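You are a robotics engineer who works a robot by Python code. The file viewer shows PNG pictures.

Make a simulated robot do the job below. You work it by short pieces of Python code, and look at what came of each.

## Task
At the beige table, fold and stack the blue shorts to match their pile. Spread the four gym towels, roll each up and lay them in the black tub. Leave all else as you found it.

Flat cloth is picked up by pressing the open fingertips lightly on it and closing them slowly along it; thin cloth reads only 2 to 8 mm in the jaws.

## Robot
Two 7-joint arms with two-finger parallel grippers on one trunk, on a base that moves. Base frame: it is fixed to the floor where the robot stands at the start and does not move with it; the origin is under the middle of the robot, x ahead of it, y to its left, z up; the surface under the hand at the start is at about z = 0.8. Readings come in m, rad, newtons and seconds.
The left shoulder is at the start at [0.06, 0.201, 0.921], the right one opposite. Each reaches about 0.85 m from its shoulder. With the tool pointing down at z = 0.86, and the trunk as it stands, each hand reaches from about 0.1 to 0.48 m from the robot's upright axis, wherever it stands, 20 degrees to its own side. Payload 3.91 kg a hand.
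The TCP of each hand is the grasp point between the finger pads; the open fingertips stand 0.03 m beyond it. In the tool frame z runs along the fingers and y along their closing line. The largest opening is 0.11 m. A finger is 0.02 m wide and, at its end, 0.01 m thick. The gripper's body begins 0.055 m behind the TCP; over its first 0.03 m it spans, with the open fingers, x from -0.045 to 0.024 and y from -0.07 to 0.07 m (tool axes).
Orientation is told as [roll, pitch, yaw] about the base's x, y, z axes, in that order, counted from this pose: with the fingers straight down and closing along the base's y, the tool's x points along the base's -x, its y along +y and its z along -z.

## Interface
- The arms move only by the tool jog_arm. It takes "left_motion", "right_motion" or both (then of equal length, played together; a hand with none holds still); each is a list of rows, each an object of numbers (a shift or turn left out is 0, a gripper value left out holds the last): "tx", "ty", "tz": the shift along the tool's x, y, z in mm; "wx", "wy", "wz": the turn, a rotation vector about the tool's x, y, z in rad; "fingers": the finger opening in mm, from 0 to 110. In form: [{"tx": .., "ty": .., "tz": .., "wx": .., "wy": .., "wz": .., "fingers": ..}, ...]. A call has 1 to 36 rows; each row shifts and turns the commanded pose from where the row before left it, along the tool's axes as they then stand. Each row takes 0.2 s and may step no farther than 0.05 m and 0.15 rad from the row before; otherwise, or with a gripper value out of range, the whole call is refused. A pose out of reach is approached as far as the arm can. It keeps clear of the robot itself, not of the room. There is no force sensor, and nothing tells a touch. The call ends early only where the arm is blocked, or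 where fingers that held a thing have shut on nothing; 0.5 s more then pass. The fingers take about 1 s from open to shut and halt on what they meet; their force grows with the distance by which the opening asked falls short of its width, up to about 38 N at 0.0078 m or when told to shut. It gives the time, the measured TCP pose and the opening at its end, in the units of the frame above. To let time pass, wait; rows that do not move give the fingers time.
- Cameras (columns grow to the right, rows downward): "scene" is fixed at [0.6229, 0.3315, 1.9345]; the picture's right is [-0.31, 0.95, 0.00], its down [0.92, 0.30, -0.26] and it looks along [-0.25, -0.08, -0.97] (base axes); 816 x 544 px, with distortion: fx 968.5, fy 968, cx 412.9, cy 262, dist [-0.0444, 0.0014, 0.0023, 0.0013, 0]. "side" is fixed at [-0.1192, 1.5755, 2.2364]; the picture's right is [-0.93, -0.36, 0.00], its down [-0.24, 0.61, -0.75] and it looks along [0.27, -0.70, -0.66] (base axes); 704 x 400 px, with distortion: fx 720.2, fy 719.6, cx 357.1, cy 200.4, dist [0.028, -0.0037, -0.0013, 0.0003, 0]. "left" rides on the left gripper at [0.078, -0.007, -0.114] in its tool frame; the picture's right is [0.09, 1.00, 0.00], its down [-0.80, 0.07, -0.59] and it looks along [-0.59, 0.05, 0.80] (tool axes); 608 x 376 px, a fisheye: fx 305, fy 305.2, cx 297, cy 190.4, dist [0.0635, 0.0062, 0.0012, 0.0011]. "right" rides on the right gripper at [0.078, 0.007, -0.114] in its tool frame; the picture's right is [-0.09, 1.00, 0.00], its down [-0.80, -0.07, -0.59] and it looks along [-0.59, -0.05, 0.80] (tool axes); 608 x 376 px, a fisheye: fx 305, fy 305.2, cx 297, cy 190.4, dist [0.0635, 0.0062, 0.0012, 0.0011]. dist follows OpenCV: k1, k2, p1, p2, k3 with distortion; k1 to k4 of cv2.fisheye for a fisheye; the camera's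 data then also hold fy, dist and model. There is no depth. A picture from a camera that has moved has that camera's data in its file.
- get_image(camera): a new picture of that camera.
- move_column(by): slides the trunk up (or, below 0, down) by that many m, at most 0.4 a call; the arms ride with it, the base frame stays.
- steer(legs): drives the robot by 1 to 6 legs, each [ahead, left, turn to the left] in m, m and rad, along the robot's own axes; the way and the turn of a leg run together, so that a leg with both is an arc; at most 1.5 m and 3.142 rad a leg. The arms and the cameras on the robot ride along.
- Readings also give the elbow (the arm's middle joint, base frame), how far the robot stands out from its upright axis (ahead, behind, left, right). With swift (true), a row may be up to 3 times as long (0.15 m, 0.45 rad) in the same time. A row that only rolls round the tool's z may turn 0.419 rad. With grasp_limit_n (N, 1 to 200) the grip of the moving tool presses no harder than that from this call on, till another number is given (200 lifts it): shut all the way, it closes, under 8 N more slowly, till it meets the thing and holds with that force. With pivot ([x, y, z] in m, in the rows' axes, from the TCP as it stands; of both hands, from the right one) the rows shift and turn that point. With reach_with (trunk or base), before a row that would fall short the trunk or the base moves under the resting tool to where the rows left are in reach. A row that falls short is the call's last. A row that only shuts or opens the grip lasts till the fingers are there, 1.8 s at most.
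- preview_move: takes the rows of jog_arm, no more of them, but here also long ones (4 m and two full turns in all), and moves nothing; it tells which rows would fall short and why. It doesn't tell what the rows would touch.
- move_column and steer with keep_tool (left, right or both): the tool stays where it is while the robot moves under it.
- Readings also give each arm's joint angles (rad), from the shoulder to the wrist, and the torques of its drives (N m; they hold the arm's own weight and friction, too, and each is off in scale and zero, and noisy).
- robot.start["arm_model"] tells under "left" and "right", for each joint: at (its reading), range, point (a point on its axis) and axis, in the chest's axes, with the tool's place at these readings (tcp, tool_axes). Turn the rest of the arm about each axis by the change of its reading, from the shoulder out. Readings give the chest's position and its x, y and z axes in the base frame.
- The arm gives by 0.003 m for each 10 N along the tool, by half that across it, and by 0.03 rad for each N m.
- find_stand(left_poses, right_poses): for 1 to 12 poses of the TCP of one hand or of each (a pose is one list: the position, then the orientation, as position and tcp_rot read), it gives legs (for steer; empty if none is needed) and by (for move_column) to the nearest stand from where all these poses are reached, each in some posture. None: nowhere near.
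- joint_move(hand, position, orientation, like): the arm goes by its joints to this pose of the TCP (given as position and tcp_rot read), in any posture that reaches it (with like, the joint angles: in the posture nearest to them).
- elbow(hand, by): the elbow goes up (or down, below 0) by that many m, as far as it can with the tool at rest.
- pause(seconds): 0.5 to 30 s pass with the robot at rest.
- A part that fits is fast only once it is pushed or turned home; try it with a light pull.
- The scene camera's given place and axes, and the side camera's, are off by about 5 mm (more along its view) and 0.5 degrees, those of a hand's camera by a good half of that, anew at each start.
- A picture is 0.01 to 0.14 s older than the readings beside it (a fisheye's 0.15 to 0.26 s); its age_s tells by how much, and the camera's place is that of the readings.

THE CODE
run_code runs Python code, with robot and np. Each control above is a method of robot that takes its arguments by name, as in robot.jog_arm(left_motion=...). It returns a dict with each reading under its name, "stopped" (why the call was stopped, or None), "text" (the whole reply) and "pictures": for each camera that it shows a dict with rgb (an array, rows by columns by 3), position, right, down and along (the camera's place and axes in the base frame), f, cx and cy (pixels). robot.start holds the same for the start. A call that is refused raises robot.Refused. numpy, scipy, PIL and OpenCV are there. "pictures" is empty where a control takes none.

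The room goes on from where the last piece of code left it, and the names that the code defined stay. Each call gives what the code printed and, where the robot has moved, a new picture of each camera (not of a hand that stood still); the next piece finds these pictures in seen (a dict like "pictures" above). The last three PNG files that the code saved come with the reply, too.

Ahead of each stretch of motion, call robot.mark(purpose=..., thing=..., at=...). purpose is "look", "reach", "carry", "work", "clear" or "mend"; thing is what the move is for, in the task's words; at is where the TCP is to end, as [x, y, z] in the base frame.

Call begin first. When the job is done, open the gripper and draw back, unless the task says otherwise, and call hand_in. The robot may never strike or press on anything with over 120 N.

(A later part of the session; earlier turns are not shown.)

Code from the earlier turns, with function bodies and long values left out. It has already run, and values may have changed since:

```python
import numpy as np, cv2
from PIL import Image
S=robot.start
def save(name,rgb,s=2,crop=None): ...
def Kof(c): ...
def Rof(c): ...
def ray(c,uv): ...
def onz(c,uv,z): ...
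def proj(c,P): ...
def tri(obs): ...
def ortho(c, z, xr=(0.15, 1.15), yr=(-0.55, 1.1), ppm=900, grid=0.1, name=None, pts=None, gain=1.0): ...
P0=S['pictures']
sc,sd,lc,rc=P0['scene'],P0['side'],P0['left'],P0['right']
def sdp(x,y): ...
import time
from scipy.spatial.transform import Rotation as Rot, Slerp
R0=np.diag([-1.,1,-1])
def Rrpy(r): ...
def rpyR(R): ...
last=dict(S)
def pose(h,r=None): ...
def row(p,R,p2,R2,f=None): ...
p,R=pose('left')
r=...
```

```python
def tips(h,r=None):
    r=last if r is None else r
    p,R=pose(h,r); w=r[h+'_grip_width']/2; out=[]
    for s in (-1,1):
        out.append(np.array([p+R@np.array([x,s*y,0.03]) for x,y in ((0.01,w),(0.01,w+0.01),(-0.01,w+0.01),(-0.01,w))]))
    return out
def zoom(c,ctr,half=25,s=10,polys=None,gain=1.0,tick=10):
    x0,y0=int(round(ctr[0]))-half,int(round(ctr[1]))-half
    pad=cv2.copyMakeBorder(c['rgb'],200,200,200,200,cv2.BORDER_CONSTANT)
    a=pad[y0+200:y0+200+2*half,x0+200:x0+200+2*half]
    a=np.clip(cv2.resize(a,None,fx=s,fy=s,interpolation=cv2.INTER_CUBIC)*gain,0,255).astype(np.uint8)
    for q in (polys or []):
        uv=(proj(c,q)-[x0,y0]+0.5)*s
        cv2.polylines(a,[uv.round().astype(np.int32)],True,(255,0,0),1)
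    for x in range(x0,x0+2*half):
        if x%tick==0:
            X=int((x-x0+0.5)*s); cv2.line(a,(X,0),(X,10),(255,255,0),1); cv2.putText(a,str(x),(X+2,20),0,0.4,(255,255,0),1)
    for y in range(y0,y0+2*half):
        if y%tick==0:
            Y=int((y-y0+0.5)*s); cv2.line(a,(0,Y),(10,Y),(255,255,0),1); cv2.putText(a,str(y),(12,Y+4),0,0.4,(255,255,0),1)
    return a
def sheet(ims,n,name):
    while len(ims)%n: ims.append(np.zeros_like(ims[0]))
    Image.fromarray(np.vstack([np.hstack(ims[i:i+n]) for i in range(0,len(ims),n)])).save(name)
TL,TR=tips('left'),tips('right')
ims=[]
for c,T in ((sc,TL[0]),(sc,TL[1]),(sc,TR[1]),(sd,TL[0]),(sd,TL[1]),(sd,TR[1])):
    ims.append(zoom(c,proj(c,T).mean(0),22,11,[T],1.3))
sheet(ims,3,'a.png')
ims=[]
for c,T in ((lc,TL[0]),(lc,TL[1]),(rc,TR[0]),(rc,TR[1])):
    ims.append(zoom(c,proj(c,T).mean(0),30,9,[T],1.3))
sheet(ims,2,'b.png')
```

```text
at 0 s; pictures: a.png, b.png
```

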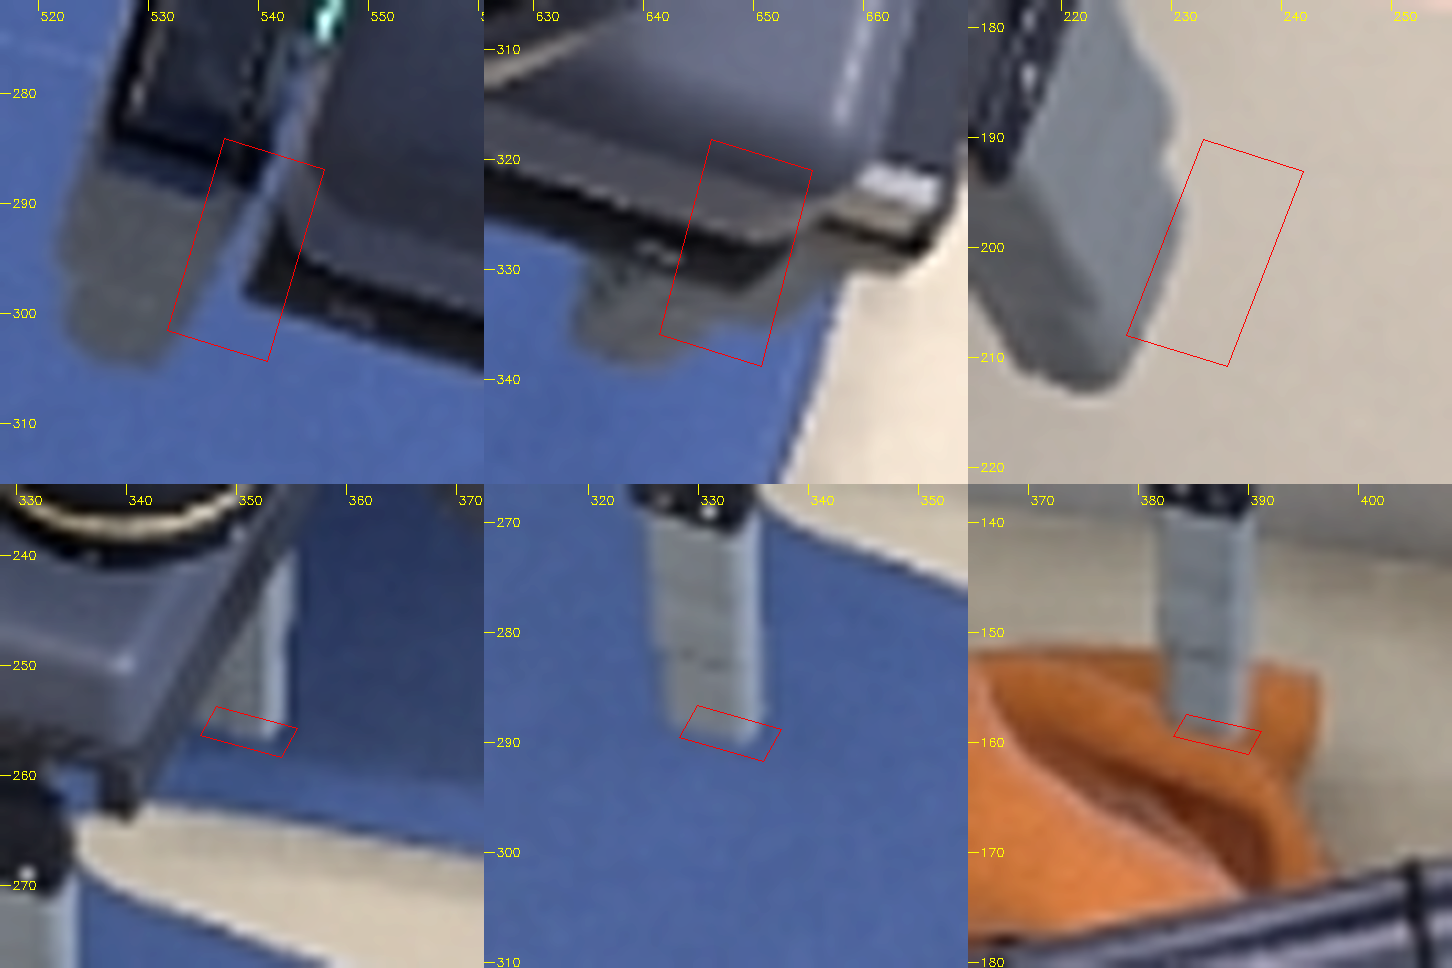

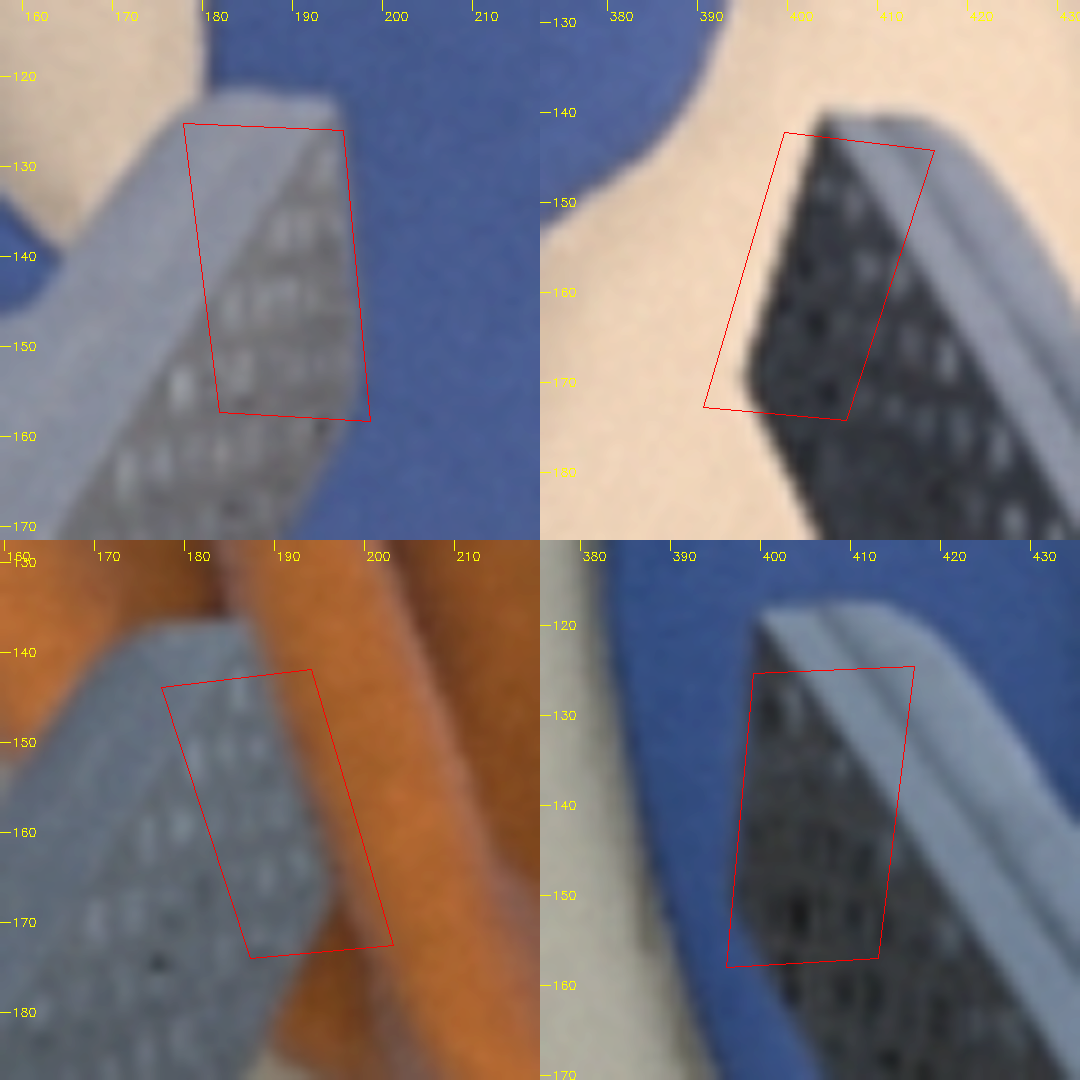

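```python
F={'hemRR':(0.299,0.061),'hemRL':(0.295,0.272),'hemLR':(0.292,0.330),'hemLL':(0.290,0.545),'wR':(0.663,0.164),'wL':(0.66,0.456),'crotch':(0.437,0.306),'tabFR':(0.333,-0.305)}
def zz(c,k,off=(0,0)):
    return zoom(c,proj(c,[F[k][0]+off[0],F[k][1]+off[1],0.8])[0],15,10,None,1.3,5)
sheet([zz(sc,k) for k in ('hemRR','hemRL','hemLR','wR','crotch')]+[zz(sd,k) for k in ('hemRR','hemRL','hemLR','hemLL','wR','wL','tabFR')]+[zz(lc,k,(-0.008,0.008)) for k in ('hemRL','hemLL','crotch')]+[zz(rc,k,(-0.01,0.008)) for k in ('crotch','wL','tabFR')],5,'a.png')
```

```text
at 0 s; pictures: a.png
```

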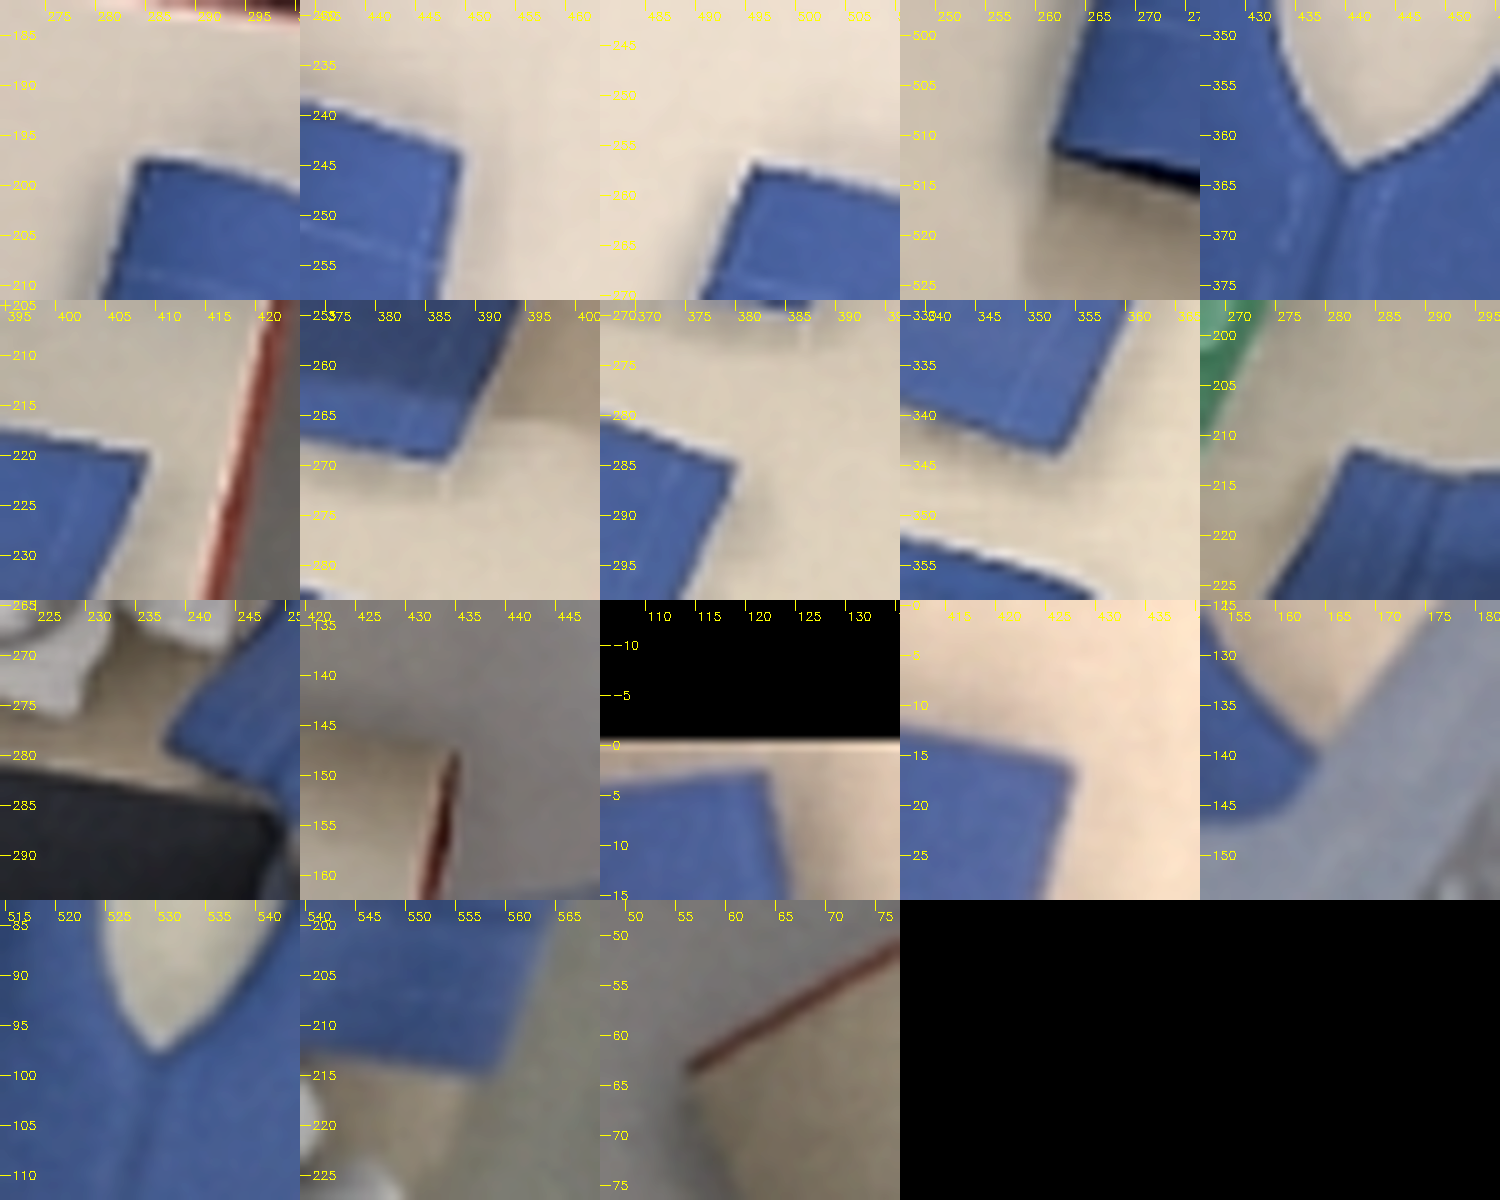

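```python
from scipy.optimize import least_squares
CAL={k:np.zeros(6) for k in ('scene','side','left','right')}
def corr(c,name,x=None):
    x=CAL[name] if x is None else x
    R=Rof(c); d=dict(c)
    d['position']=np.array(c['position'])+R.T@x[:3]
    R2=Rot.from_rotvec(x[3:]).as_matrix()@R
    d['right'],d['down'],d['along']=R2
    return d
OBS={'hemRR':{'scene':(284.2,197),'side':(409.6,219.8)},
'hemRL':{'scene':(448.6,243.6),'side':(387.2,270),'left':(122.2,2.4)},
'hemLR':{'scene':(494.3,256.6),'side':(380.3,285)},
'hemLL':{'side':(353.3,344.2),'left':(427,16)},
'wR':{'scene':(261.5,511.7),'side':(282.3,211)},
'wL':{'side':(237.5,279.2),'right':(558.8,215.6)},
'crotch':{'scene':(440.5,363.5),'right':(530.3,98.2)},
'tabFR':{'side':(434.5,147.5),'right':(56,63.5)}}
keys=list(OBS)
def tp(h,x,s,y,dw,dz):
    p,R=pose(h,S); return p+R@np.array([x,s*(0.055+dw+y),0.03+dz])
KN=[('scene','left',-0.01,-1,0.005,(527,304.7)),('scene','left',-0.01,1,0.005,(637.7,338.3)),('scene','right',-0.01,1,0.005,(220.3,212.5)),
('side','left',0,1,0.008,(331.3,289.7)),('side','right',0,1,0.008,(386.2,159.4)),('side','left',0,-1,0,(350.5,256.3)),
('left','left',0.01,-1,0,(194.7,122.3)),('left','left',-0.01,-1,0,(197.8,155)),('left','left',0.01,1,0,(403.8,139.8)),('left','left',-0.01,1,0,(395.2,169.5)),
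('right','right',0.01,-1,0,(187,136.3)),('right','right',-0.01,-1,0,(196.5,166.5)),('right','right',0.01,1,0,(399.5,118)),('right','right',-0.01,1,0,(396.7,151))]
names=['scene','side','left','right']
def res(x):
    cams={n:corr(P0[n],n,x[6*i:6*i+6]) for i,n in enumerate(names)}
    z0,dw,dz=x[24:27]; r=[]
    for j,k in enumerate(keys):
        P=[x[27+2*j],x[28+2*j],z0-(0.004 if k=='tabFR' else 0)]
        for n,uv in OBS[k].items(): r+=list((proj(cams[n],P)[0]-uv)/0.6)
    for n,h,a,s,y,uv in KN: r+=list((proj(cams[n],tp(h,a,s,y,dw,dz))[0]-uv)/0.8)
    for i,n in enumerate(names):
        k=1 if i<2 else 0.55
        r+=list(x[6*i:6*i+6]/(k*np.array([.004,.004,.008 if i<2 else .004,.007,.007,.007])))
    r+=[dw/0.0015,dz/0.001]
    return np.array(r)
x0=np.r_[np.zeros(24),0.8,0,0,np.array([F[k] for k in keys]).ravel()]
o=least_squares(res,x0); print(np.round(o.fun,1))
cov=np.linalg.inv(o.jac.T@o.jac)
print(o.x[:24].reshape(4,6),o.x[24:27],np.sqrt(np.diag(cov))[24:27])
for j,k in enumerate(keys): print(k,o.x[27+2*j:29+2*j])
for i,n in enumerate(names): CAL[n]=o.x[6*i:6*i+6]
C0={n:corr(P0[n],n) for n in names}
sc,sd,lc,rc=[C0[n] for n in names]
ims=[zoom(sc,p,15,10,None,1.6,5) for p in ((766.6,474),(752.6,477),(702.6,411),(683,397),(718,287))]
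ims+=[zoom(lc,p,15,10,None,1.6,5) for p in ((509,190),(494,186),(464,145),(445,130),(588,184))]
ims+=[zoom(sd,p,15,10,None,1.6,5) for p in ((265,369),(300,349),(358,358),(160,272),(95,382))]
sheet(ims,5,'a.png')
```

```text
[-0.3  0.1  0.1  1.   0.7  0.3 -0.  -0.8 -0.5 -0.1  0.5  0.1  0.4 -1.4
 -0.4  0.2 -0.1 -0.1 -0.2  0.6  1.6  1.1 -1.7  1.6 -2.1 -2.1 -0.9 -1.6
  1.9  2.   1.4 -0.4  0.5  0.4 -0.9 -0.4  0.4  0.6  0.8  0.3  0.  -1.
 -0.6 -0.1 -1.2 -0.5  0.4 -0.1  0.4  0.1  0.1 -0.5 -0.6  0.9 -0.1 -0.7
  0.   0.8 -0.  -0.6 -0.2  0.3  0.6  0.   0.3 -0.4 -1.  -0.8 -1.  -0.4
 -1.   0.3 -0.5  0.5 -0.3  0.7  0.6 -0.1  0.6  0.4  1.   1.4  1.7  0.
  0.6 -0.6  0.6 -0.1]
[[ 0.0025  0.0001  0.002  -0.0025 -0.0073 -0.0053]
 [-0.0041 -0.0016 -0.0076  0.0021 -0.0033  0.0036]
 [-0.0007  0.0016  0.0013 -0.0002  0.0022  0.0015]
 [ 0.0022  0.0031  0.0036  0.0002  0.0021 -0.0023]] [ 0.8041  0.001  -0.0001] [0.0015 0.0003 0.0009]
hemRR [0.294  0.0702]
hemRL [0.2899 0.2815]
hemLR [0.2887 0.3388]
hemLL [0.2845 0.5513]
wR [0.6565 0.1716]
wL [0.6544 0.4664]
crotch [0.4323 0.3139]
tabFR [ 0.3267 -0.3068]
at 0 s; pictures: a.png
```

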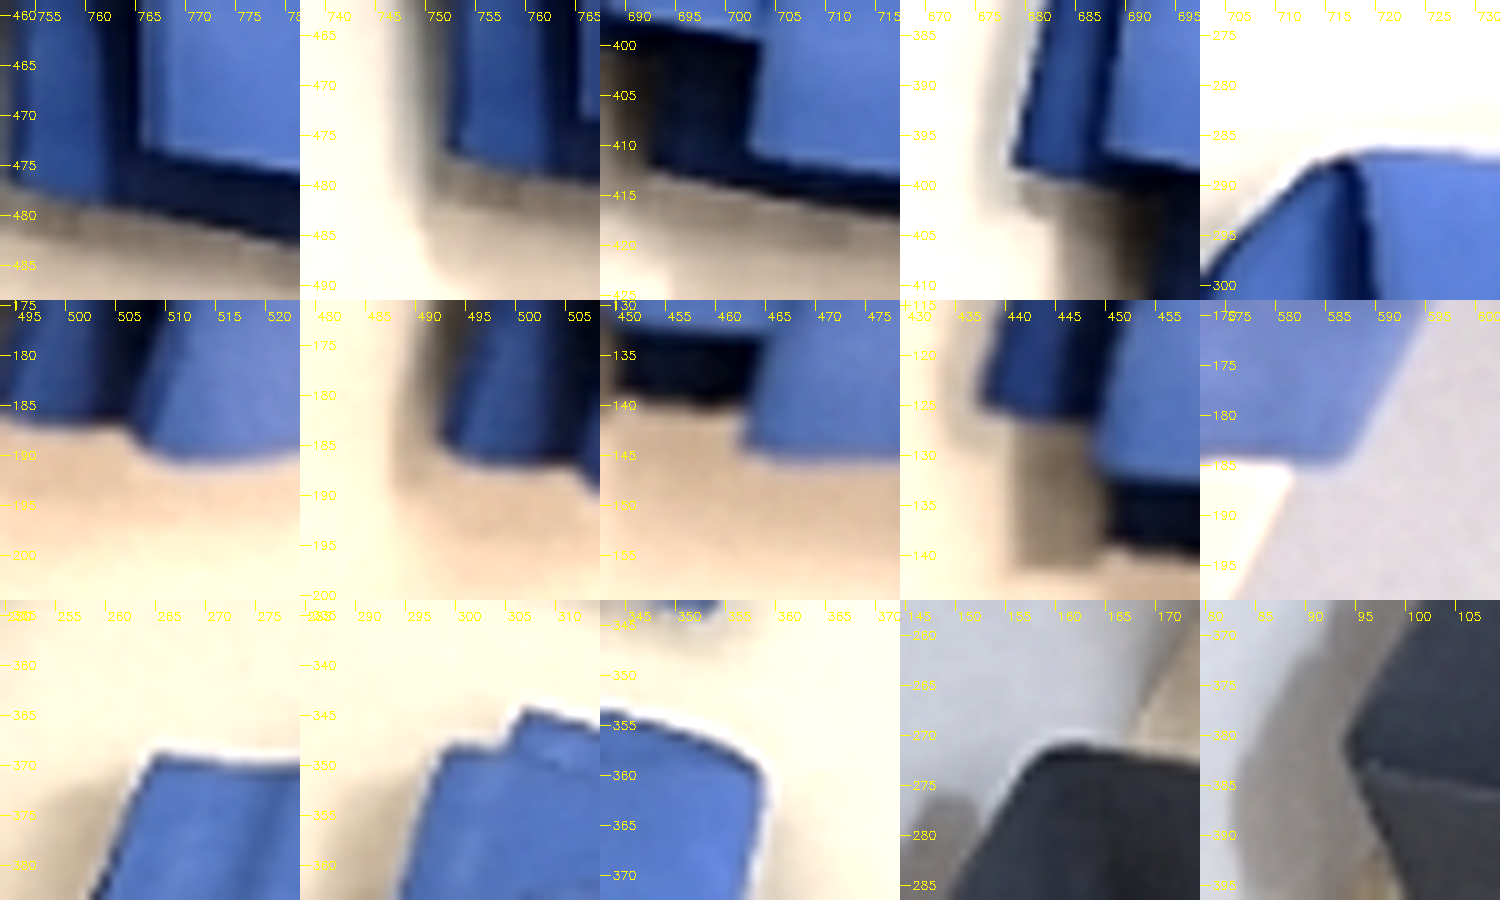

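```python
print('top waist R',tri([(sc,(765.5,473.5)),(lc,(509,190)),(sd,(264.8,368.8))]))
print('low waist R',tri([(sc,(752,477)),(lc,(492.5,185))]))
print('top hem1',tri([(sc,(702.3,410.8)),(lc,(462.3,145)),(sd,(297.5,348))]))
print('top hem2',tri([(sc,(687.8,396.5)),(lc,(449,132)),(sd,(305.5,344))]))
print('low hem2',tri([(sc,(678.5,398.2)),(lc,(437,125.5))]))
print('fold',tri([(sc,(718,287)),(sd,(358.5,359.5))]))
for z in (0.82,0.83): print('waist L',z,onz(lc,(587,185),z))
print('tub near-left bottom',onz(lc,(1400/2.5,562/2.5),0.8),' right cam bottom',onz(rc,(563,253),0.8),onz(rc,(584,287),0.8))
for z in (0.88,0.9,0.92):
    print(z,'rim',onz(lc,(1479/2.5,663/2.5),z),onz(sd,[sdp(572,562),sdp(300,515),sdp(105,848)],z),onz(sc,(598,534),z))
print('tub inner floor',onz(sd,[sdp(318,584),sdp(165,858)],0.804))
ortho(sc,0.804,(0.15,0.8),(-0.35,0.85),1250,0.05,'a.png');
ortho(lc,0.825,(0.15,0.6),(0.5,0.95),1800,0.05,'b.png');
ortho(sd,0.804,(0.15,1.0),(-0.35,0.95),1150,0.05,'c.png');
```

```text
top waist R (array([0.4461, 0.7049, 0.822 ]), [array([2.1, 1.5]), array([-1.2, -0.1]), array([ 0.8, -0.3])])
low waist R (array([0.4512, 0.6933, 0.8063]), [array([-0.1,  0. ]), array([ 0.1, -0. ])])
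top hem1 (array([0.3994, 0.6196, 0.8183]), [array([0.6, 2.3]), array([0. , 0.5]), array([ 1.3, -0. ])])
top hem2 (array([0.3877, 0.6001, 0.8162]), [array([0.5, 2.1]), array([0.1, 0.1]), array([ 1. , -0.1])])
low hem2 (array([0.3879, 0.5922, 0.8023]), [array([-0.1,  0. ]), array([ 0.1, -0. ])])
fold (array([0.2502, 0.602 , 0.8237]), [array([0.1, 0.4]), array([ 0.2, -0.1])])
waist L 0.82 [0.4262 0.8479 0.82  ]
waist L 0.83 [0.4206 0.8321 0.83  ]
tub near-left bottom [0.5156 0.8769 0.8   ]  right cam bottom [0.7835 0.5595 0.8   ] [0.9656 0.7572 0.8   ]
0.88 rim [0.5234 0.891  0.88  ] [[0.57   0.5333 0.88  ]
 [0.812  0.5699 0.88  ]
 [0.7593 0.9104 0.88  ]] [0.5686 0.527  0.88  ]
0.9 rim [0.4991 0.8456 0.9   ] [[0.56   0.5487 0.9   ]
 [0.7984 0.5848 0.9   ]
 [0.7465 0.9203 0.9   ]] [0.5696 0.5233 0.9   ]
0.92 rim [0.4748 0.8001 0.92  ] [[0.5499 0.5641 0.92  ]
 [0.7847 0.5996 0.92  ]
 [0.7336 0.9301 0.92  ]] [0.5706 0.5197 0.92  ]
tub inner floor [[0.8035 0.5787 0.804 ]
 [0.7593 0.8639 0.804 ]]
at 0 s; pictures: a.png, b.png, c.png
```

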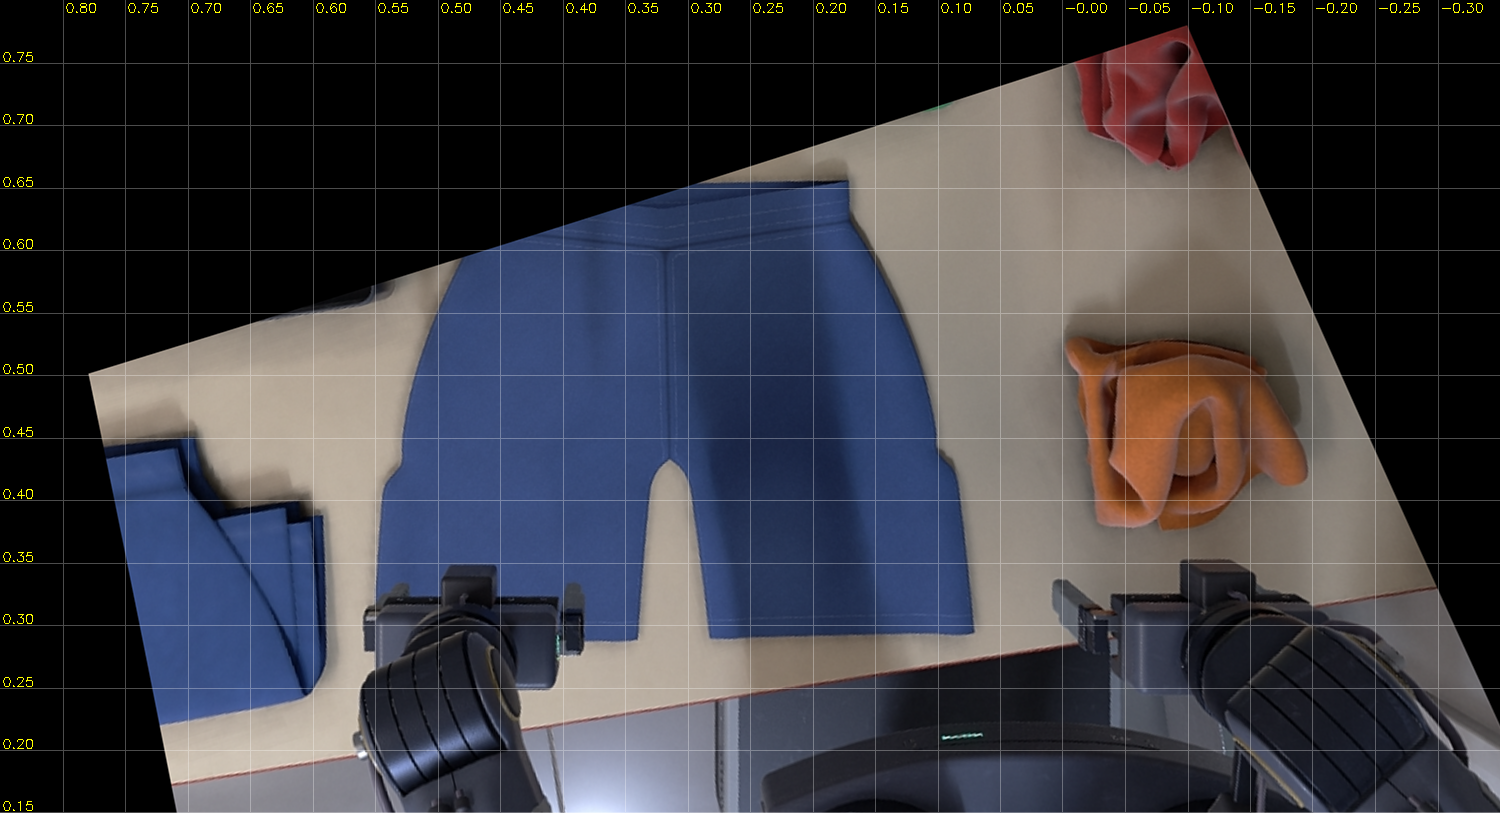

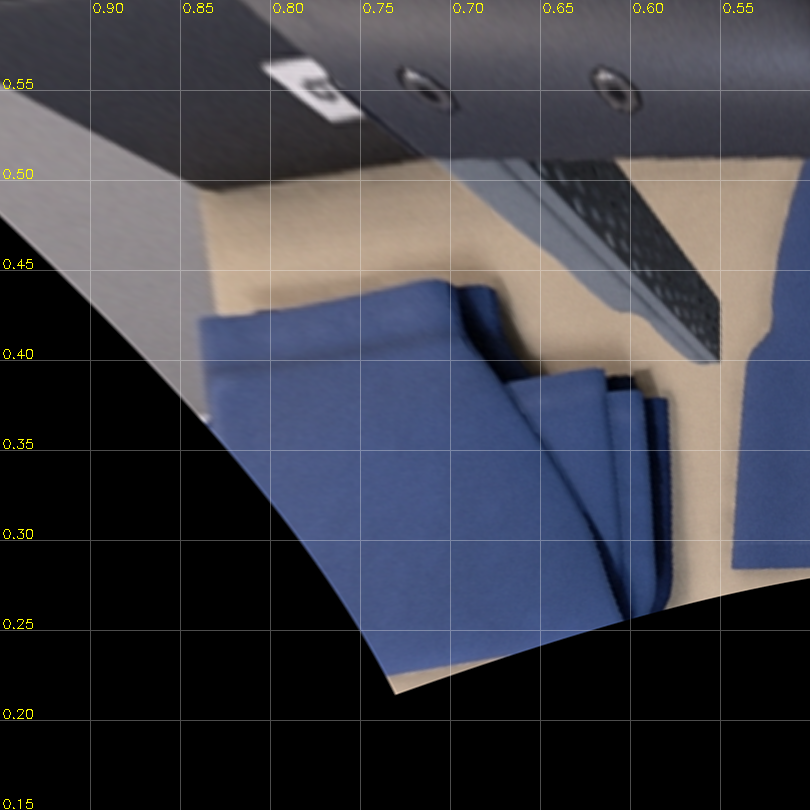

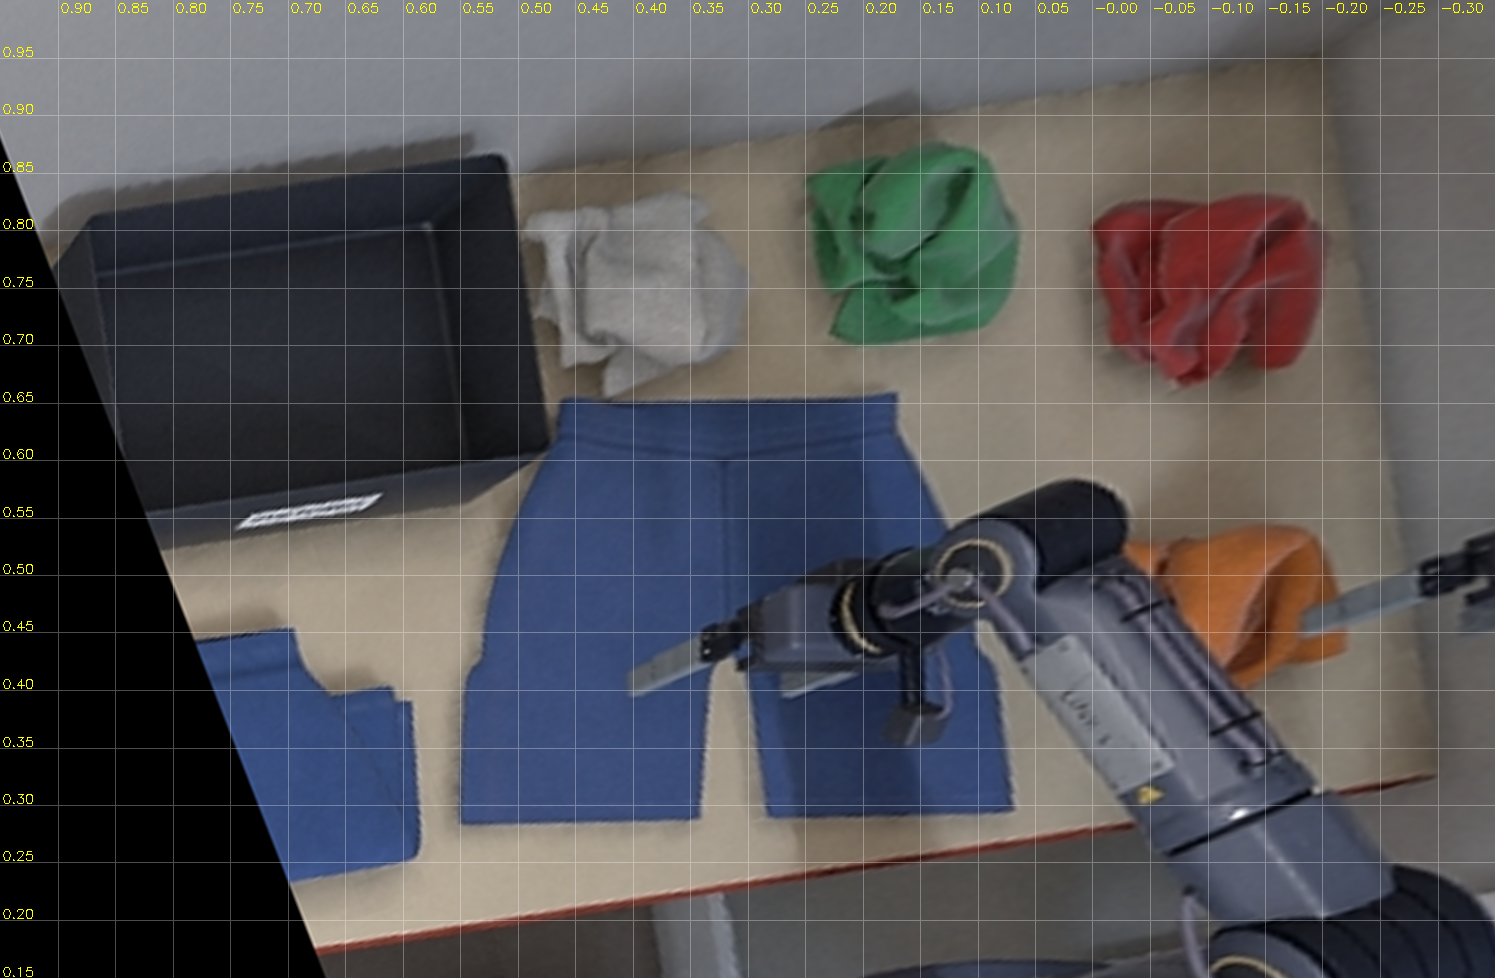

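```python
AM=S['arm_model']
def rodr(a,t):
    a=np.array(a)/np.linalg.norm(a); K=np.array([[0,-a[2],a[1]],[a[2],0,-a[0]],[-a[1],a[0],0]])
    return np.eye(3)+np.sin(t)*K+(1-np.cos(t))*K@K
def fk(h,q):
    m=AM[h]; R=np.eye(3); t=np.zeros(3); pts=[];axs=[]
    for i in range(7):
        p=np.array(m['point'][i]); a=np.array(m['axis'][i])
        pts.append(R@p+t); axs.append(R@a)
        Ri=rodr(a,q[i]-m['at'][i]); t=t+R@(p-Ri@p); R=R@Ri
    return R@np.array(m['tcp'])+t,R@np.array(m['tool_axes']).T,np.array(pts),np.array(axs)
def ik(h,p,R,q0,it=60):
    q=np.array(q0,float); rg=np.array(AM[h]['range'])
    for _ in range(it):
        pp,RR,pts,axs=fk(h,q)
        e=np.r_[p-pp,0.3*Rot.from_matrix(R@RR.T).as_rotvec()]
        if np.linalg.norm(e)<2e-4: break
        J=np.r_[np.cross(axs,pp-pts).T,0.3*axs.T]
        dq=J.T@np.linalg.solve(J@J.T+1e-4*np.eye(6),e)
        dq*=min(1,0.3/np.abs(dq).max()); q=np.clip(q+dq,rg[:,0]+0.03,rg[:,1]-0.03)
    return q,np.linalg.norm(e)
def Rz(a): return Rot.from_euler('z',a).as_matrix()
def Rx(a): return Rot.from_euler('x',a).as_matrix()
def Ry(a): return Rot.from_euler('y',a).as_matrix()
D=np.pi/180
def tobody(B,p,R):
    # B=(x,y,heading,chest z)
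    Rb=Rz(B[2]); return Rb.T@(np.array(p)-[B[0],B[1],B[3]]),Rb.T@R
def caps(h,q):
    p,R,pts,_=fk(h,q); sy=-1 if h=='left' else 1
    T=lambda *v:p+R@np.array(v)
    return [(pts[1],pts[3],0.055),(pts[3],pts[5],0.045),(pts[5],T(0,0,-0.11),0.047),(T(-0.012,-0.05,-0.085),T(-0.012,0.05,-0.085),0.036),(T(0.04,0,-0.125),T(0.09,0,-0.125),0.025),(T(0,0,-0.05),T(0,0,0.015),0.025)]
def segd(a,b,c,d):
    s=np.linspace(0,1,12)[:,None]; P=a+(b-a)*s; v=d-c
    t=np.clip((P-c)@v/(v@v),0,1)[:,None]; return np.linalg.norm(P-c-t*v,axis=1).min()
def clear(ql,qr):
    return min(segd(a,b,c,d)-r1-r2 for a,b,r1 in caps('left',ql) for c,d,r2 in caps('right',qr))
def fold1(s,lean0=0,lean1=30,pf=0,pn=0,yawf=0,yawn=0):
    # s 0..1 ; returns far and near (tcp,R)
    out=[]
    for x,r,pt,yw in ((0.63,0.112,pf,yawf),(0.315,0.203,pn,yawn)):
        a=np.pi*s; yc=0.3139+0.022*(x-0.4323)
        tip=np.array([x,yc+r*np.cos(a),0.803+0.9*r*np.sin(a)+0.01*s])
        R=Rx((lean0+(lean1-lean0)*s)*D)@Ry(-pt*D)@Rz(yw*D)@R0
        out.append((tip-0.03*R[:,2],R))
    return out
def test(B,farhand,**kw):
    q={'left':np.array(AM['left']['at']),'right':np.array(AM['right']['at'])}; near='left' if farhand=='right' else 'right'
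    mc=9;me=0
    for s in np.linspace(0,1,7):
        f,n=fold1(s,**kw)
        q[farhand],e1=ik(farhand,*tobody(B,*f),q[farhand]); q[near],e2=ik(near,*tobody(B,*n),q[near])
        me=max(me,e1,e2); mc=min(mc,clear(q['left'],q['right']))
    return round(me,3),round(mc,3)
print(Rx(0.5)@R0[:,2],Ry(-0.5)@R0[:,2])
TH=9*D; U=np.array([np.cos(TH),np.sin(TH),0]); V=np.array([-np.sin(TH),np.cos(TH),0])
def uv(p): return np.array([np.dot(p[:2],U[:2]),np.dot(p[:2],V[:2])])
print('front edge',uv(onz(sc,(0,141),0.8)),uv(onz(sc,(815,259),0.8)),'back',uv(onz(sd,sdp(577,73),0.8)),uv(onz(sd,sdp(325,510),0.8)),'left',uv(onz(lc,(1412/2.5,553/2.5),0.8)))
out=[]
for hd in (-15,0,9,20,35):
    rel=abs(hd*D-TH); ext=max(0.215,0.185*np.cos(rel)+0.24*np.sin(rel))+0.025
    for v in (0.0,0.1,0.2,0.3,0.4,0.5):
        c=U*(0.275-ext)+V*v; B=(c[0],c[1],hd*D,0.92)
        for fh in ('left','right'):
            for pf in (0,30):
                e,cl=test(B,fh,pf=pf,lean1=20)
                if e<0.003: out.append((cl,hd,v,fh,pf))
for o_ in sorted(out,reverse=True)[:20]: print(o_)
```

```text
[ 0.      0.4794 -0.8776] [ 0.4794  0.     -0.8776]
front edge [ 0.2794 -0.3484] [0.2804 0.6786] back [ 0.9114 -0.3494] [0.9162 0.3581] left [0.6396 0.7923]
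(np.float64(-0.029), 20, 0.1, 'right', 30)
(np.float64(-0.033), 35, 0.1, 'right', 30)
(np.float64(-0.039), 20, 0.2, 'right', 30)
(np.float64(-0.042), 35, 0.2, 'right', 30)
(np.float64(-0.047), 9, 0.2, 'right', 30)
(np.float64(-0.058), 9, 0.3, 'right', 30)
(np.float64(-0.062), 0, 0.2, 'right', 30)
(np.float64(-0.064), 20, 0.3, 'right', 30)
(np.float64(-0.064), 0, 0.2, 'left', 30)
(np.float64(-0.066), 0, 0.3, 'right', 30)
(np.float64(-0.066), 0, 0.3, 'left', 30)
(np.float64(-0.066), -15, 0.3, 'left', 30)
(np.float64(-0.068), 35, 0.1, 'left', 30)
(np.float64(-0.071), 9, 0.3, 'left', 30)
(np.float64(-0.073), 9, 0.1, 'left', 30)
(np.float64(-0.074), 20, 0.2, 'left', 30)
(np.float64(-0.076), 9, 0.2, 'left', 30)
(np.float64(-0.08), 0, 0.2, 'left', 0)
(np.float64(-0.084), 20, 0.1, 'left', 30)
(np.float64(-0.085), 9, 0.1, 'left', 0)
at 0 s; pictures: none, as the robot has not moved
```

```python
def caps(h,q):
    p,R,pts,_=fk(h,q)
    T=lambda *v:p+R@np.array(v)
    return [(pts[1],pts[3],0.052),(pts[3],pts[5],0.04),(pts[5],T(0,0,-0.11),0.045),(T(-0.012,-0.05,-0.085),T(-0.012,0.05,-0.085),0.036),(T(0.04,0,-0.125),T(0.09,0,-0.125),0.022),(T(0,0,-0.05),T(0,0,0.015),0.025)]
def swivel(h,q):
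    _,_,pts,_=fk(h,q); s,e,w=pts[1],pts[3],pts[5]; a=(w-s)/np.linalg.norm(w-s)
    up=np.array([0,0,1.])-a*a[2]; up/=np.linalg.norm(up); out=np.cross(up,a)*(1 if h=='left' else -1)
    return np.arctan2((e-s)@out,(e-s)@up)
def iks(h,p,R,q0,sw,it=40):
    q=np.array(q0,float); rg=np.array(AM[h]['range'])
    for _ in range(it):
        pp,RR,pts,axs=fk(h,q)
        e=np.r_[p-pp,0.3*Rot.from_matrix(R@RR.T).as_rotvec()]
        J=np.r_[np.cross(axs,pp-pts).T,0.3*axs.T]
        dq=J.T@np.linalg.solve(J@J.T+1e-4*np.eye(6),e)
        n=np.linalg.svd(J)[2][-1]; s0=swivel(h,q); g=(swivel(h,q+1e-3*n)-s0)/1e-3
        es=sw-s0
        if np.linalg.norm(e)<3e-4 and abs(es)<0.01: break
        dq+=n*np.clip(es*g/(g*g+1e-2),-0.15,0.15)
        dq*=min(1,0.3/np.abs(dq).max()); q=np.clip(q+dq,rg[:,0]+0.03,rg[:,1]-0.03)
    return q,np.linalg.norm(e)
for h in ('left','right'): print(h,swivel(h,AM[h]['at'])/D)
def test(B,farhand,swf,swn,**kw):
    q={'left':np.array(AM['left']['at']),'right':np.array(AM['right']['at'])}; near='left' if farhand=='right' else 'right'
    cl=[];me=0
    for s in np.linspace(0,1,5):
        f,n=fold1(s,**kw)
        q[farhand],e1=iks(farhand,*tobody(B,*f),q[farhand],swf*D); q[near],e2=iks(near,*tobody(B,*n),q[near],swn*D)
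        me=max(me,e1,e2); cl.append(round(float(clear(q['left'],q['right'])),3))
        if me>0.003: break
    return round(me,3),cl
out=[];t0=time.time()
for fh,hds,vs in (('left',(-15,-5,9),(0.25,0.32,0.4)),('right',(9,20,30),(0.05,0.12,0.2))):
  for hd in hds:
    rel=abs(hd*D-TH); ext=max(0.215,0.185*np.cos(rel)+0.24*np.sin(rel))+0.025
    for v in vs:
        c=U*(0.275-ext)+V*v; B=(c[0],c[1],hd*D,0.92)
        for pf in (0,20,35):
            for swf in (20,60):
                e,cl=test(B,fh,swf,30,pf=pf,lean1=15)
                if e<0.003: out.append((min(cl),hd,v,fh,pf,swf,cl))
for o_ in sorted(out,reverse=True)[:25]: print(o_)
print(time.time()-t0)
```

```text
left 21.02358015382085
right 15.918575241338425
(0.068, 30, 0.05, 'right', 35, 60, [0.092, 0.087, 0.074, 0.068, 0.068])
(0.051, 20, 0.12, 'right', 35, 60, [0.092, 0.089, 0.073, 0.062, 0.051])
(0.05, 9, 0.12, 'right', 35, 60, [0.092, 0.084, 0.066, 0.054, 0.05])
(0.047, 20, 0.12, 'right', 20, 60, [0.111, 0.116, 0.104, 0.079, 0.047])
(0.043, 30, 0.12, 'right', 35, 60, [0.092, 0.089, 0.072, 0.059, 0.043])
(0.038, 30, 0.12, 'right', 20, 60, [0.111, 0.116, 0.103, 0.071, 0.038])
(0.028, 9, 0.2, 'right', 35, 60, [0.092, 0.087, 0.062, 0.039, 0.028])
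(0.019, 9, 0.2, 'right', 20, 60, [0.111, 0.116, 0.087, 0.051, 0.019])
(0.018, 30, 0.05, 'right', 35, 20, [0.092, 0.078, 0.045, 0.018, 0.029])
(0.013, 20, 0.2, 'right', 35, 60, [0.092, 0.089, 0.067, 0.046, 0.013])
(0.01, 20, 0.12, 'right', 20, 20, [0.111, 0.112, 0.069, 0.021, 0.01])
(0.009, 20, 0.2, 'right', 20, 60, [0.111, 0.116, 0.097, 0.045, 0.009])
(0.004, 30, 0.12, 'right', 20, 20, [0.111, 0.113, 0.067, 0.014, 0.004])
(0.003, 30, 0.2, 'right', 35, 60, [0.092, 0.089, 0.065, 0.04, 0.003])
(0.003, 20, 0.12, 'right', 35, 20, [0.092, 0.078, 0.041, 0.003, 0.017])
(0.002, -5, 0.4, 'left', 35, 60, [0.014, 0.002, 0.035, 0.063, 0.082])
(0.002, -15, 0.4, 'left', 35, 60, [0.012, 0.002, 0.036, 0.067, 0.092])
(0.001, 9, 0.12, 'right', 35, 20, [0.092, 0.073, 0.035, 0.001, 0.016])
(0.001, -5, 0.32, 'left', 20, 60, [0.008, 0.001, 0.042, 0.085, 0.115])
(-0.001, -15, 0.32, 'left', 20, 60, [0.003, -0.001, 0.042, 0.091, 0.115])
(-0.002, 30, 0.2, 'right', 20, 60, [0.111, 0.116, 0.094, 0.038, -0.002])
(-0.003, 30, 0.12, 'right', 35, 20, [0.092, 0.078, 0.039, -0.003, 0.012])
(-0.005, -5, 0.32, 'left', 35, 60, [0.0, -0.005, 0.035, 0.073, 0.099])
(-0.008, -15, 0.32, 'left', 35, 60, [-0.005, -0.008, 0.034, 0.074, 0.101])
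(-0.011, 20, 0.2, 'right', 20, 20, [0.111, 0.112, 0.057, -0.011, -0.007])
4.132460355758667
at 0 s; pictures: none, as the robot has not moved
```

```python
s3=lambda x,y:(330+(x+.5)/3-.5,(y+.5)/3-.5)
print('chest FL top',tri([(sc,(446,132)),(sd,s3(352,850))]))
print('chest FL bot',tri([(sc,(445,152)),(sd,s3(347,912))]))
print('front mid bottom',onz(sc,(300,149),0.62),onz(sc,(300,149),0.66),'top',onz(sc,(305,128),0.72))
print('base edge',onz(sc,(478,110),0.28),onz(sd,s3(245,1110),0.28),onz(sd,s3(330,895),0.28))
def path_rows(poses,start,f=None):
    rows=[];p,R=start
    for i,(p2,R2) in enumerate(poses):
        rows.append(row(p,R,p2,R2,None if f is None else f[i])); p,R=np.array(p2),R2
    return rows
def emu(B,p,R):
    # where a pose seen from stand B would be for the stand as it is now
    b=last['robot x, y, heading']; pb,Rb=tobody(B,p,R)
    return Rz(b[2])@pb+[b[0],b[1],last['chest position'][2]],Rz(b[2])@Rb
for hd,u,v,pf in ((20,0.05,0.12,25),(20,0.05,0.08,25),(25,0.05,0.08,25)):
    c=U*u+V*v; B=(c[0],c[1],hd*D,0.92)
    tr=[fold1(s,pf=pf,lean1=20) for s in np.linspace(0,1,12)]
    Rr=[emu(B,*t[0]) for t in tr]; Ll=[emu(B,*t[1]) for t in tr]
    r=robot.preview_move(left_motion=path_rows(Ll,pose('left')),right_motion=path_rows(Rr,pose('right')))
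    print(hd,u,v,pf,r['text'],test(B,'right',20,25,pf=pf,lean1=20),test(B,'right',50,25,pf=pf,lean1=20))
    q,e=iks('right',*tobody(B,*tr[-1][0]),AM['right']['at'],50*D); el=Rz(B[2])@fk('right',q)[2][3]+[B[0],B[1],B[3]]; print('elbow',el,uv(el),q)
```

```text
chest FL top (array([0.1319, 0.2308, 0.7606]), [array([-0.2, -0.7]), array([-0.3,  0.1])])
chest FL bot (array([0.1277, 0.2318, 0.6776]), [array([0.1, 0.4]), array([ 0.2, -0.1])])
front mid bottom [0.1639 0.0245 0.62  ] [0.1778 0.0339 0.66  ] top [0.168  0.0444 0.72  ]
base edge [-0.1279  0.2329  0.28  ] [0.2166 0.2018 0.28  ] [ 0.2166 -0.1286  0.28  ]
20 0.05 0.12 25 left hand would fall short: row 10 (row 10: the arm would meet the other arm; short by 0.042 m and 0.017 rad; another posture of the arm reaches the last pose; with reach_with the robot looks for a place from which the rows are in reach) (np.float64(0.0), [0.102, 0.111, 0.074, 0.019, -0.0]) (np.float64(0.0), [0.102, 0.111, 0.1, 0.078, 0.024])
elbow [ 0.4094 -0.1315  1.1246] [ 0.3837 -0.194 ] [ 0.4024  0.7379  0.8119  1.7158 -1.3129  0.7498  1.4421]
20 0.05 0.08 25 every row is in reach (np.float64(0.0), [0.102, 0.111, 0.078, 0.033, 0.016]) (np.float64(0.0), [0.102, 0.111, 0.102, 0.092, 0.045])
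elbow [ 0.4269 -0.1403  1.1211] [ 0.3997 -0.2053] [ 0.2819  0.7889  0.7751  1.6638 -1.34    0.7853  1.5186]
25 0.05 0.08 25 every row is in reach (np.float64(0.0), [0.102, 0.112, 0.082, 0.035, 0.008]) (np.float64(0.0), [0.102, 0.112, 0.107, 0.092, 0.037])
elbow [ 0.4345 -0.141   1.1261] [ 0.4071 -0.2073] [ 0.417   0.7278  0.8217  1.7366 -1.3654  0.7796  1.559 ]
at 0 s; pictures: scene, side
```

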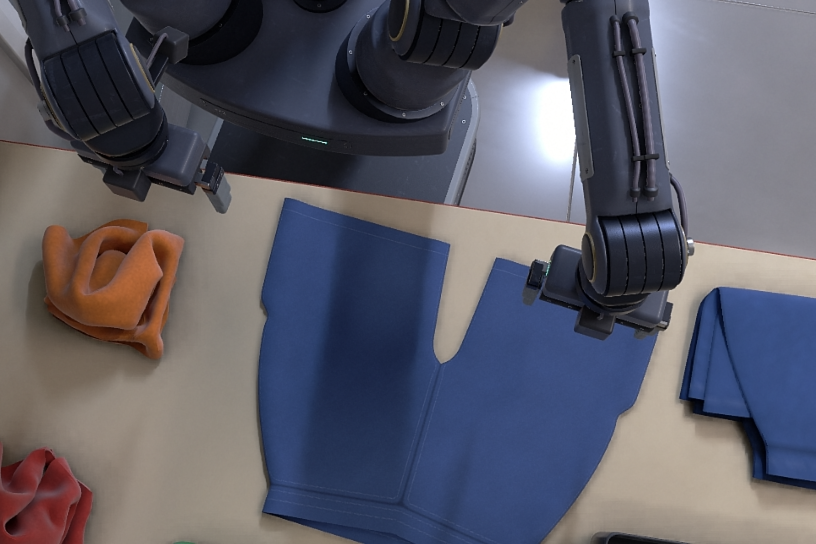

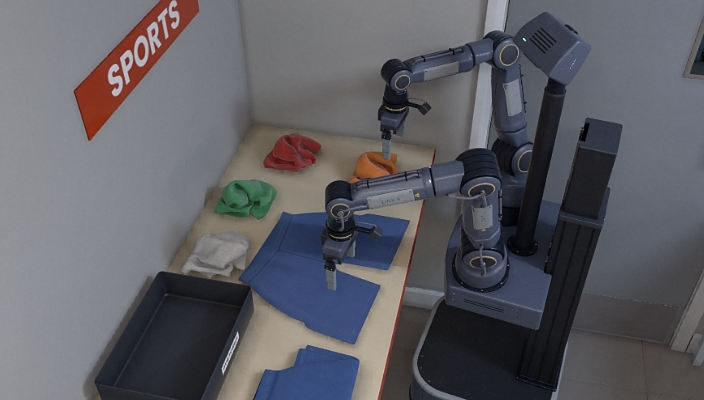

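```python
for hd,u,v,pf in ((20,0.055,0.07,25),(20,0.055,0.05,25)):
    c=U*u+V*v; B=(c[0],c[1],hd*D,0.92)
    tr=[fold1(s,pf=pf,lean1=25) for s in np.linspace(0,1,12)]
    r=robot.preview_move(left_motion=path_rows([emu(B,*t[1]) for t in tr],pose('left')),right_motion=path_rows([emu(B,*t[0]) for t in tr],pose('right')))
    print(v,r['text'])
cmd={h:pose(h) for h in ('left','right')}
grip={'left':110,'right':110}
def sync(h=None):
    for k in (('left','right') if h is None else (h,)): cmd[k]=pose(k)
def took(r,quiet=False):
    last.update({k:v for k,v in r.items() if k!='pictures'})
    if r.get('stopped'): print('STOPPED:',r['stopped'])
    if not quiet: status()
def status():
    print('t=%.1f'%last['time'],'base',last['robot x, y, heading'],'chest z',last['chest position'][2])
    for h in ('left','right'):
        p,R=pose(h)
        print(' ',h,p,'err mm',np.round((p-cmd[h][0])*1000,1),'rot err',np.round(Rot.from_matrix(R@cmd[h][1].T).as_rotvec(),3),'grip',last[h+'_grip_width'],'elbow',last[h+'_elbow'],'tq',last[h+'_joint torques'])
def drive(u,v,hd,**kw):
    b=last['robot x, y, heading']; c=U*u+V*v; dth=hd*D-b[2]
    d=Rz(-b[2])@(c-np.array([b[0],b[1],0]))
    if abs(dth)>1e-3:
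        A=np.array([[np.sin(dth),-(1-np.cos(dth))],[1-np.cos(dth),np.sin(dth)]])/dth
        d=np.linalg.solve(A,d[:2])
    r=robot.steer(legs=[[float(d[0]),float(d[1]),float(dth)]],**kw)
    took(r,True); sync(); status(); print('base uv',uv(np.array(last['robot x, y, heading'])))
    return r
robot.mark(purpose='reach',thing='blue shorts',at=[0.315,0.53,0.833])
r=drive(0.055,0.06,20); print(r['text'])
```

```text
0.07 every row is in reach
0.05 right hand would fall short: row 1, 2 (row 1: joint 4 at its end (1 is at the shoulder); short by 0.009 m and 0.017 rad; another posture of the arm reaches the last pose; with reach_with the robot looks for a place from which the rows are in reach)
t=1.8 base [0.0424, 0.0678, 0.354] chest z 0.9207
  left [0.2237 0.6078 0.9647] err mm [0. 0. 0.] rot err [0. 0. 0.] grip 0.11 elbow [0.003, 0.395, 1.236] tq [-2.97, -11.9, 2.09, -6.46, 0.06, 0.07, 0.01]
  right [0.3964 0.1967 1.0338] err mm [0. 0. 0.] rot err [0. 0. 0.] grip 0.11 elbow [0.256, -0.083, 1.247] tq [-3.28, -7.65, 2.67, -5.35, 0.09, 0.06, 0.08]
base uv [0.0525 0.0603]
time: 1.8
left_position: [0.2237, 0.6078, 0.9647]
left_tcp_rot: [-0.002, 0.002, 0.353]
left_grip_width: 0.11
left_joint angles: [0.314, 0.054, -0.145, 1.58, -0.312, 1.361, -0.415]
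left_joint torques: [-2.97, -11.9, 2.09, -6.46, 0.06, 0.07, 0.01]
left_elbow: [0.003, 0.395, 1.236]
right_position: [0.3964, 0.1967, 1.0338]
right_tcp_rot: [-0.002, 0.003, 0.351]
right_grip_width: 0.11
right_joint angles: [-0.845, 0.408, -0.126, 1.424, -0.209, 1.55, 0.754]
right_joint torques: [-3.28, -7.65, 2.67, -5.35, 0.09, 0.06, 0.08]
right_elbow: [0.256, -0.083, 1.247]
trunk travel left (down, up): [-0.365, 0.225]
robot x, y, heading: [0.0424, 0.0678, 0.354]
stands out: [0.43, 0.29, 0.52, 0.3]
chest position: [0.0431, 0.067, 0.9207]
chest axes: [[0.9385, 0.3452, -0.0014], [-0.3452, 0.9385, -0.001], [0.0009, 0.0014, 1.0]]
at 2 s; pictures: scene, right, left, side
```

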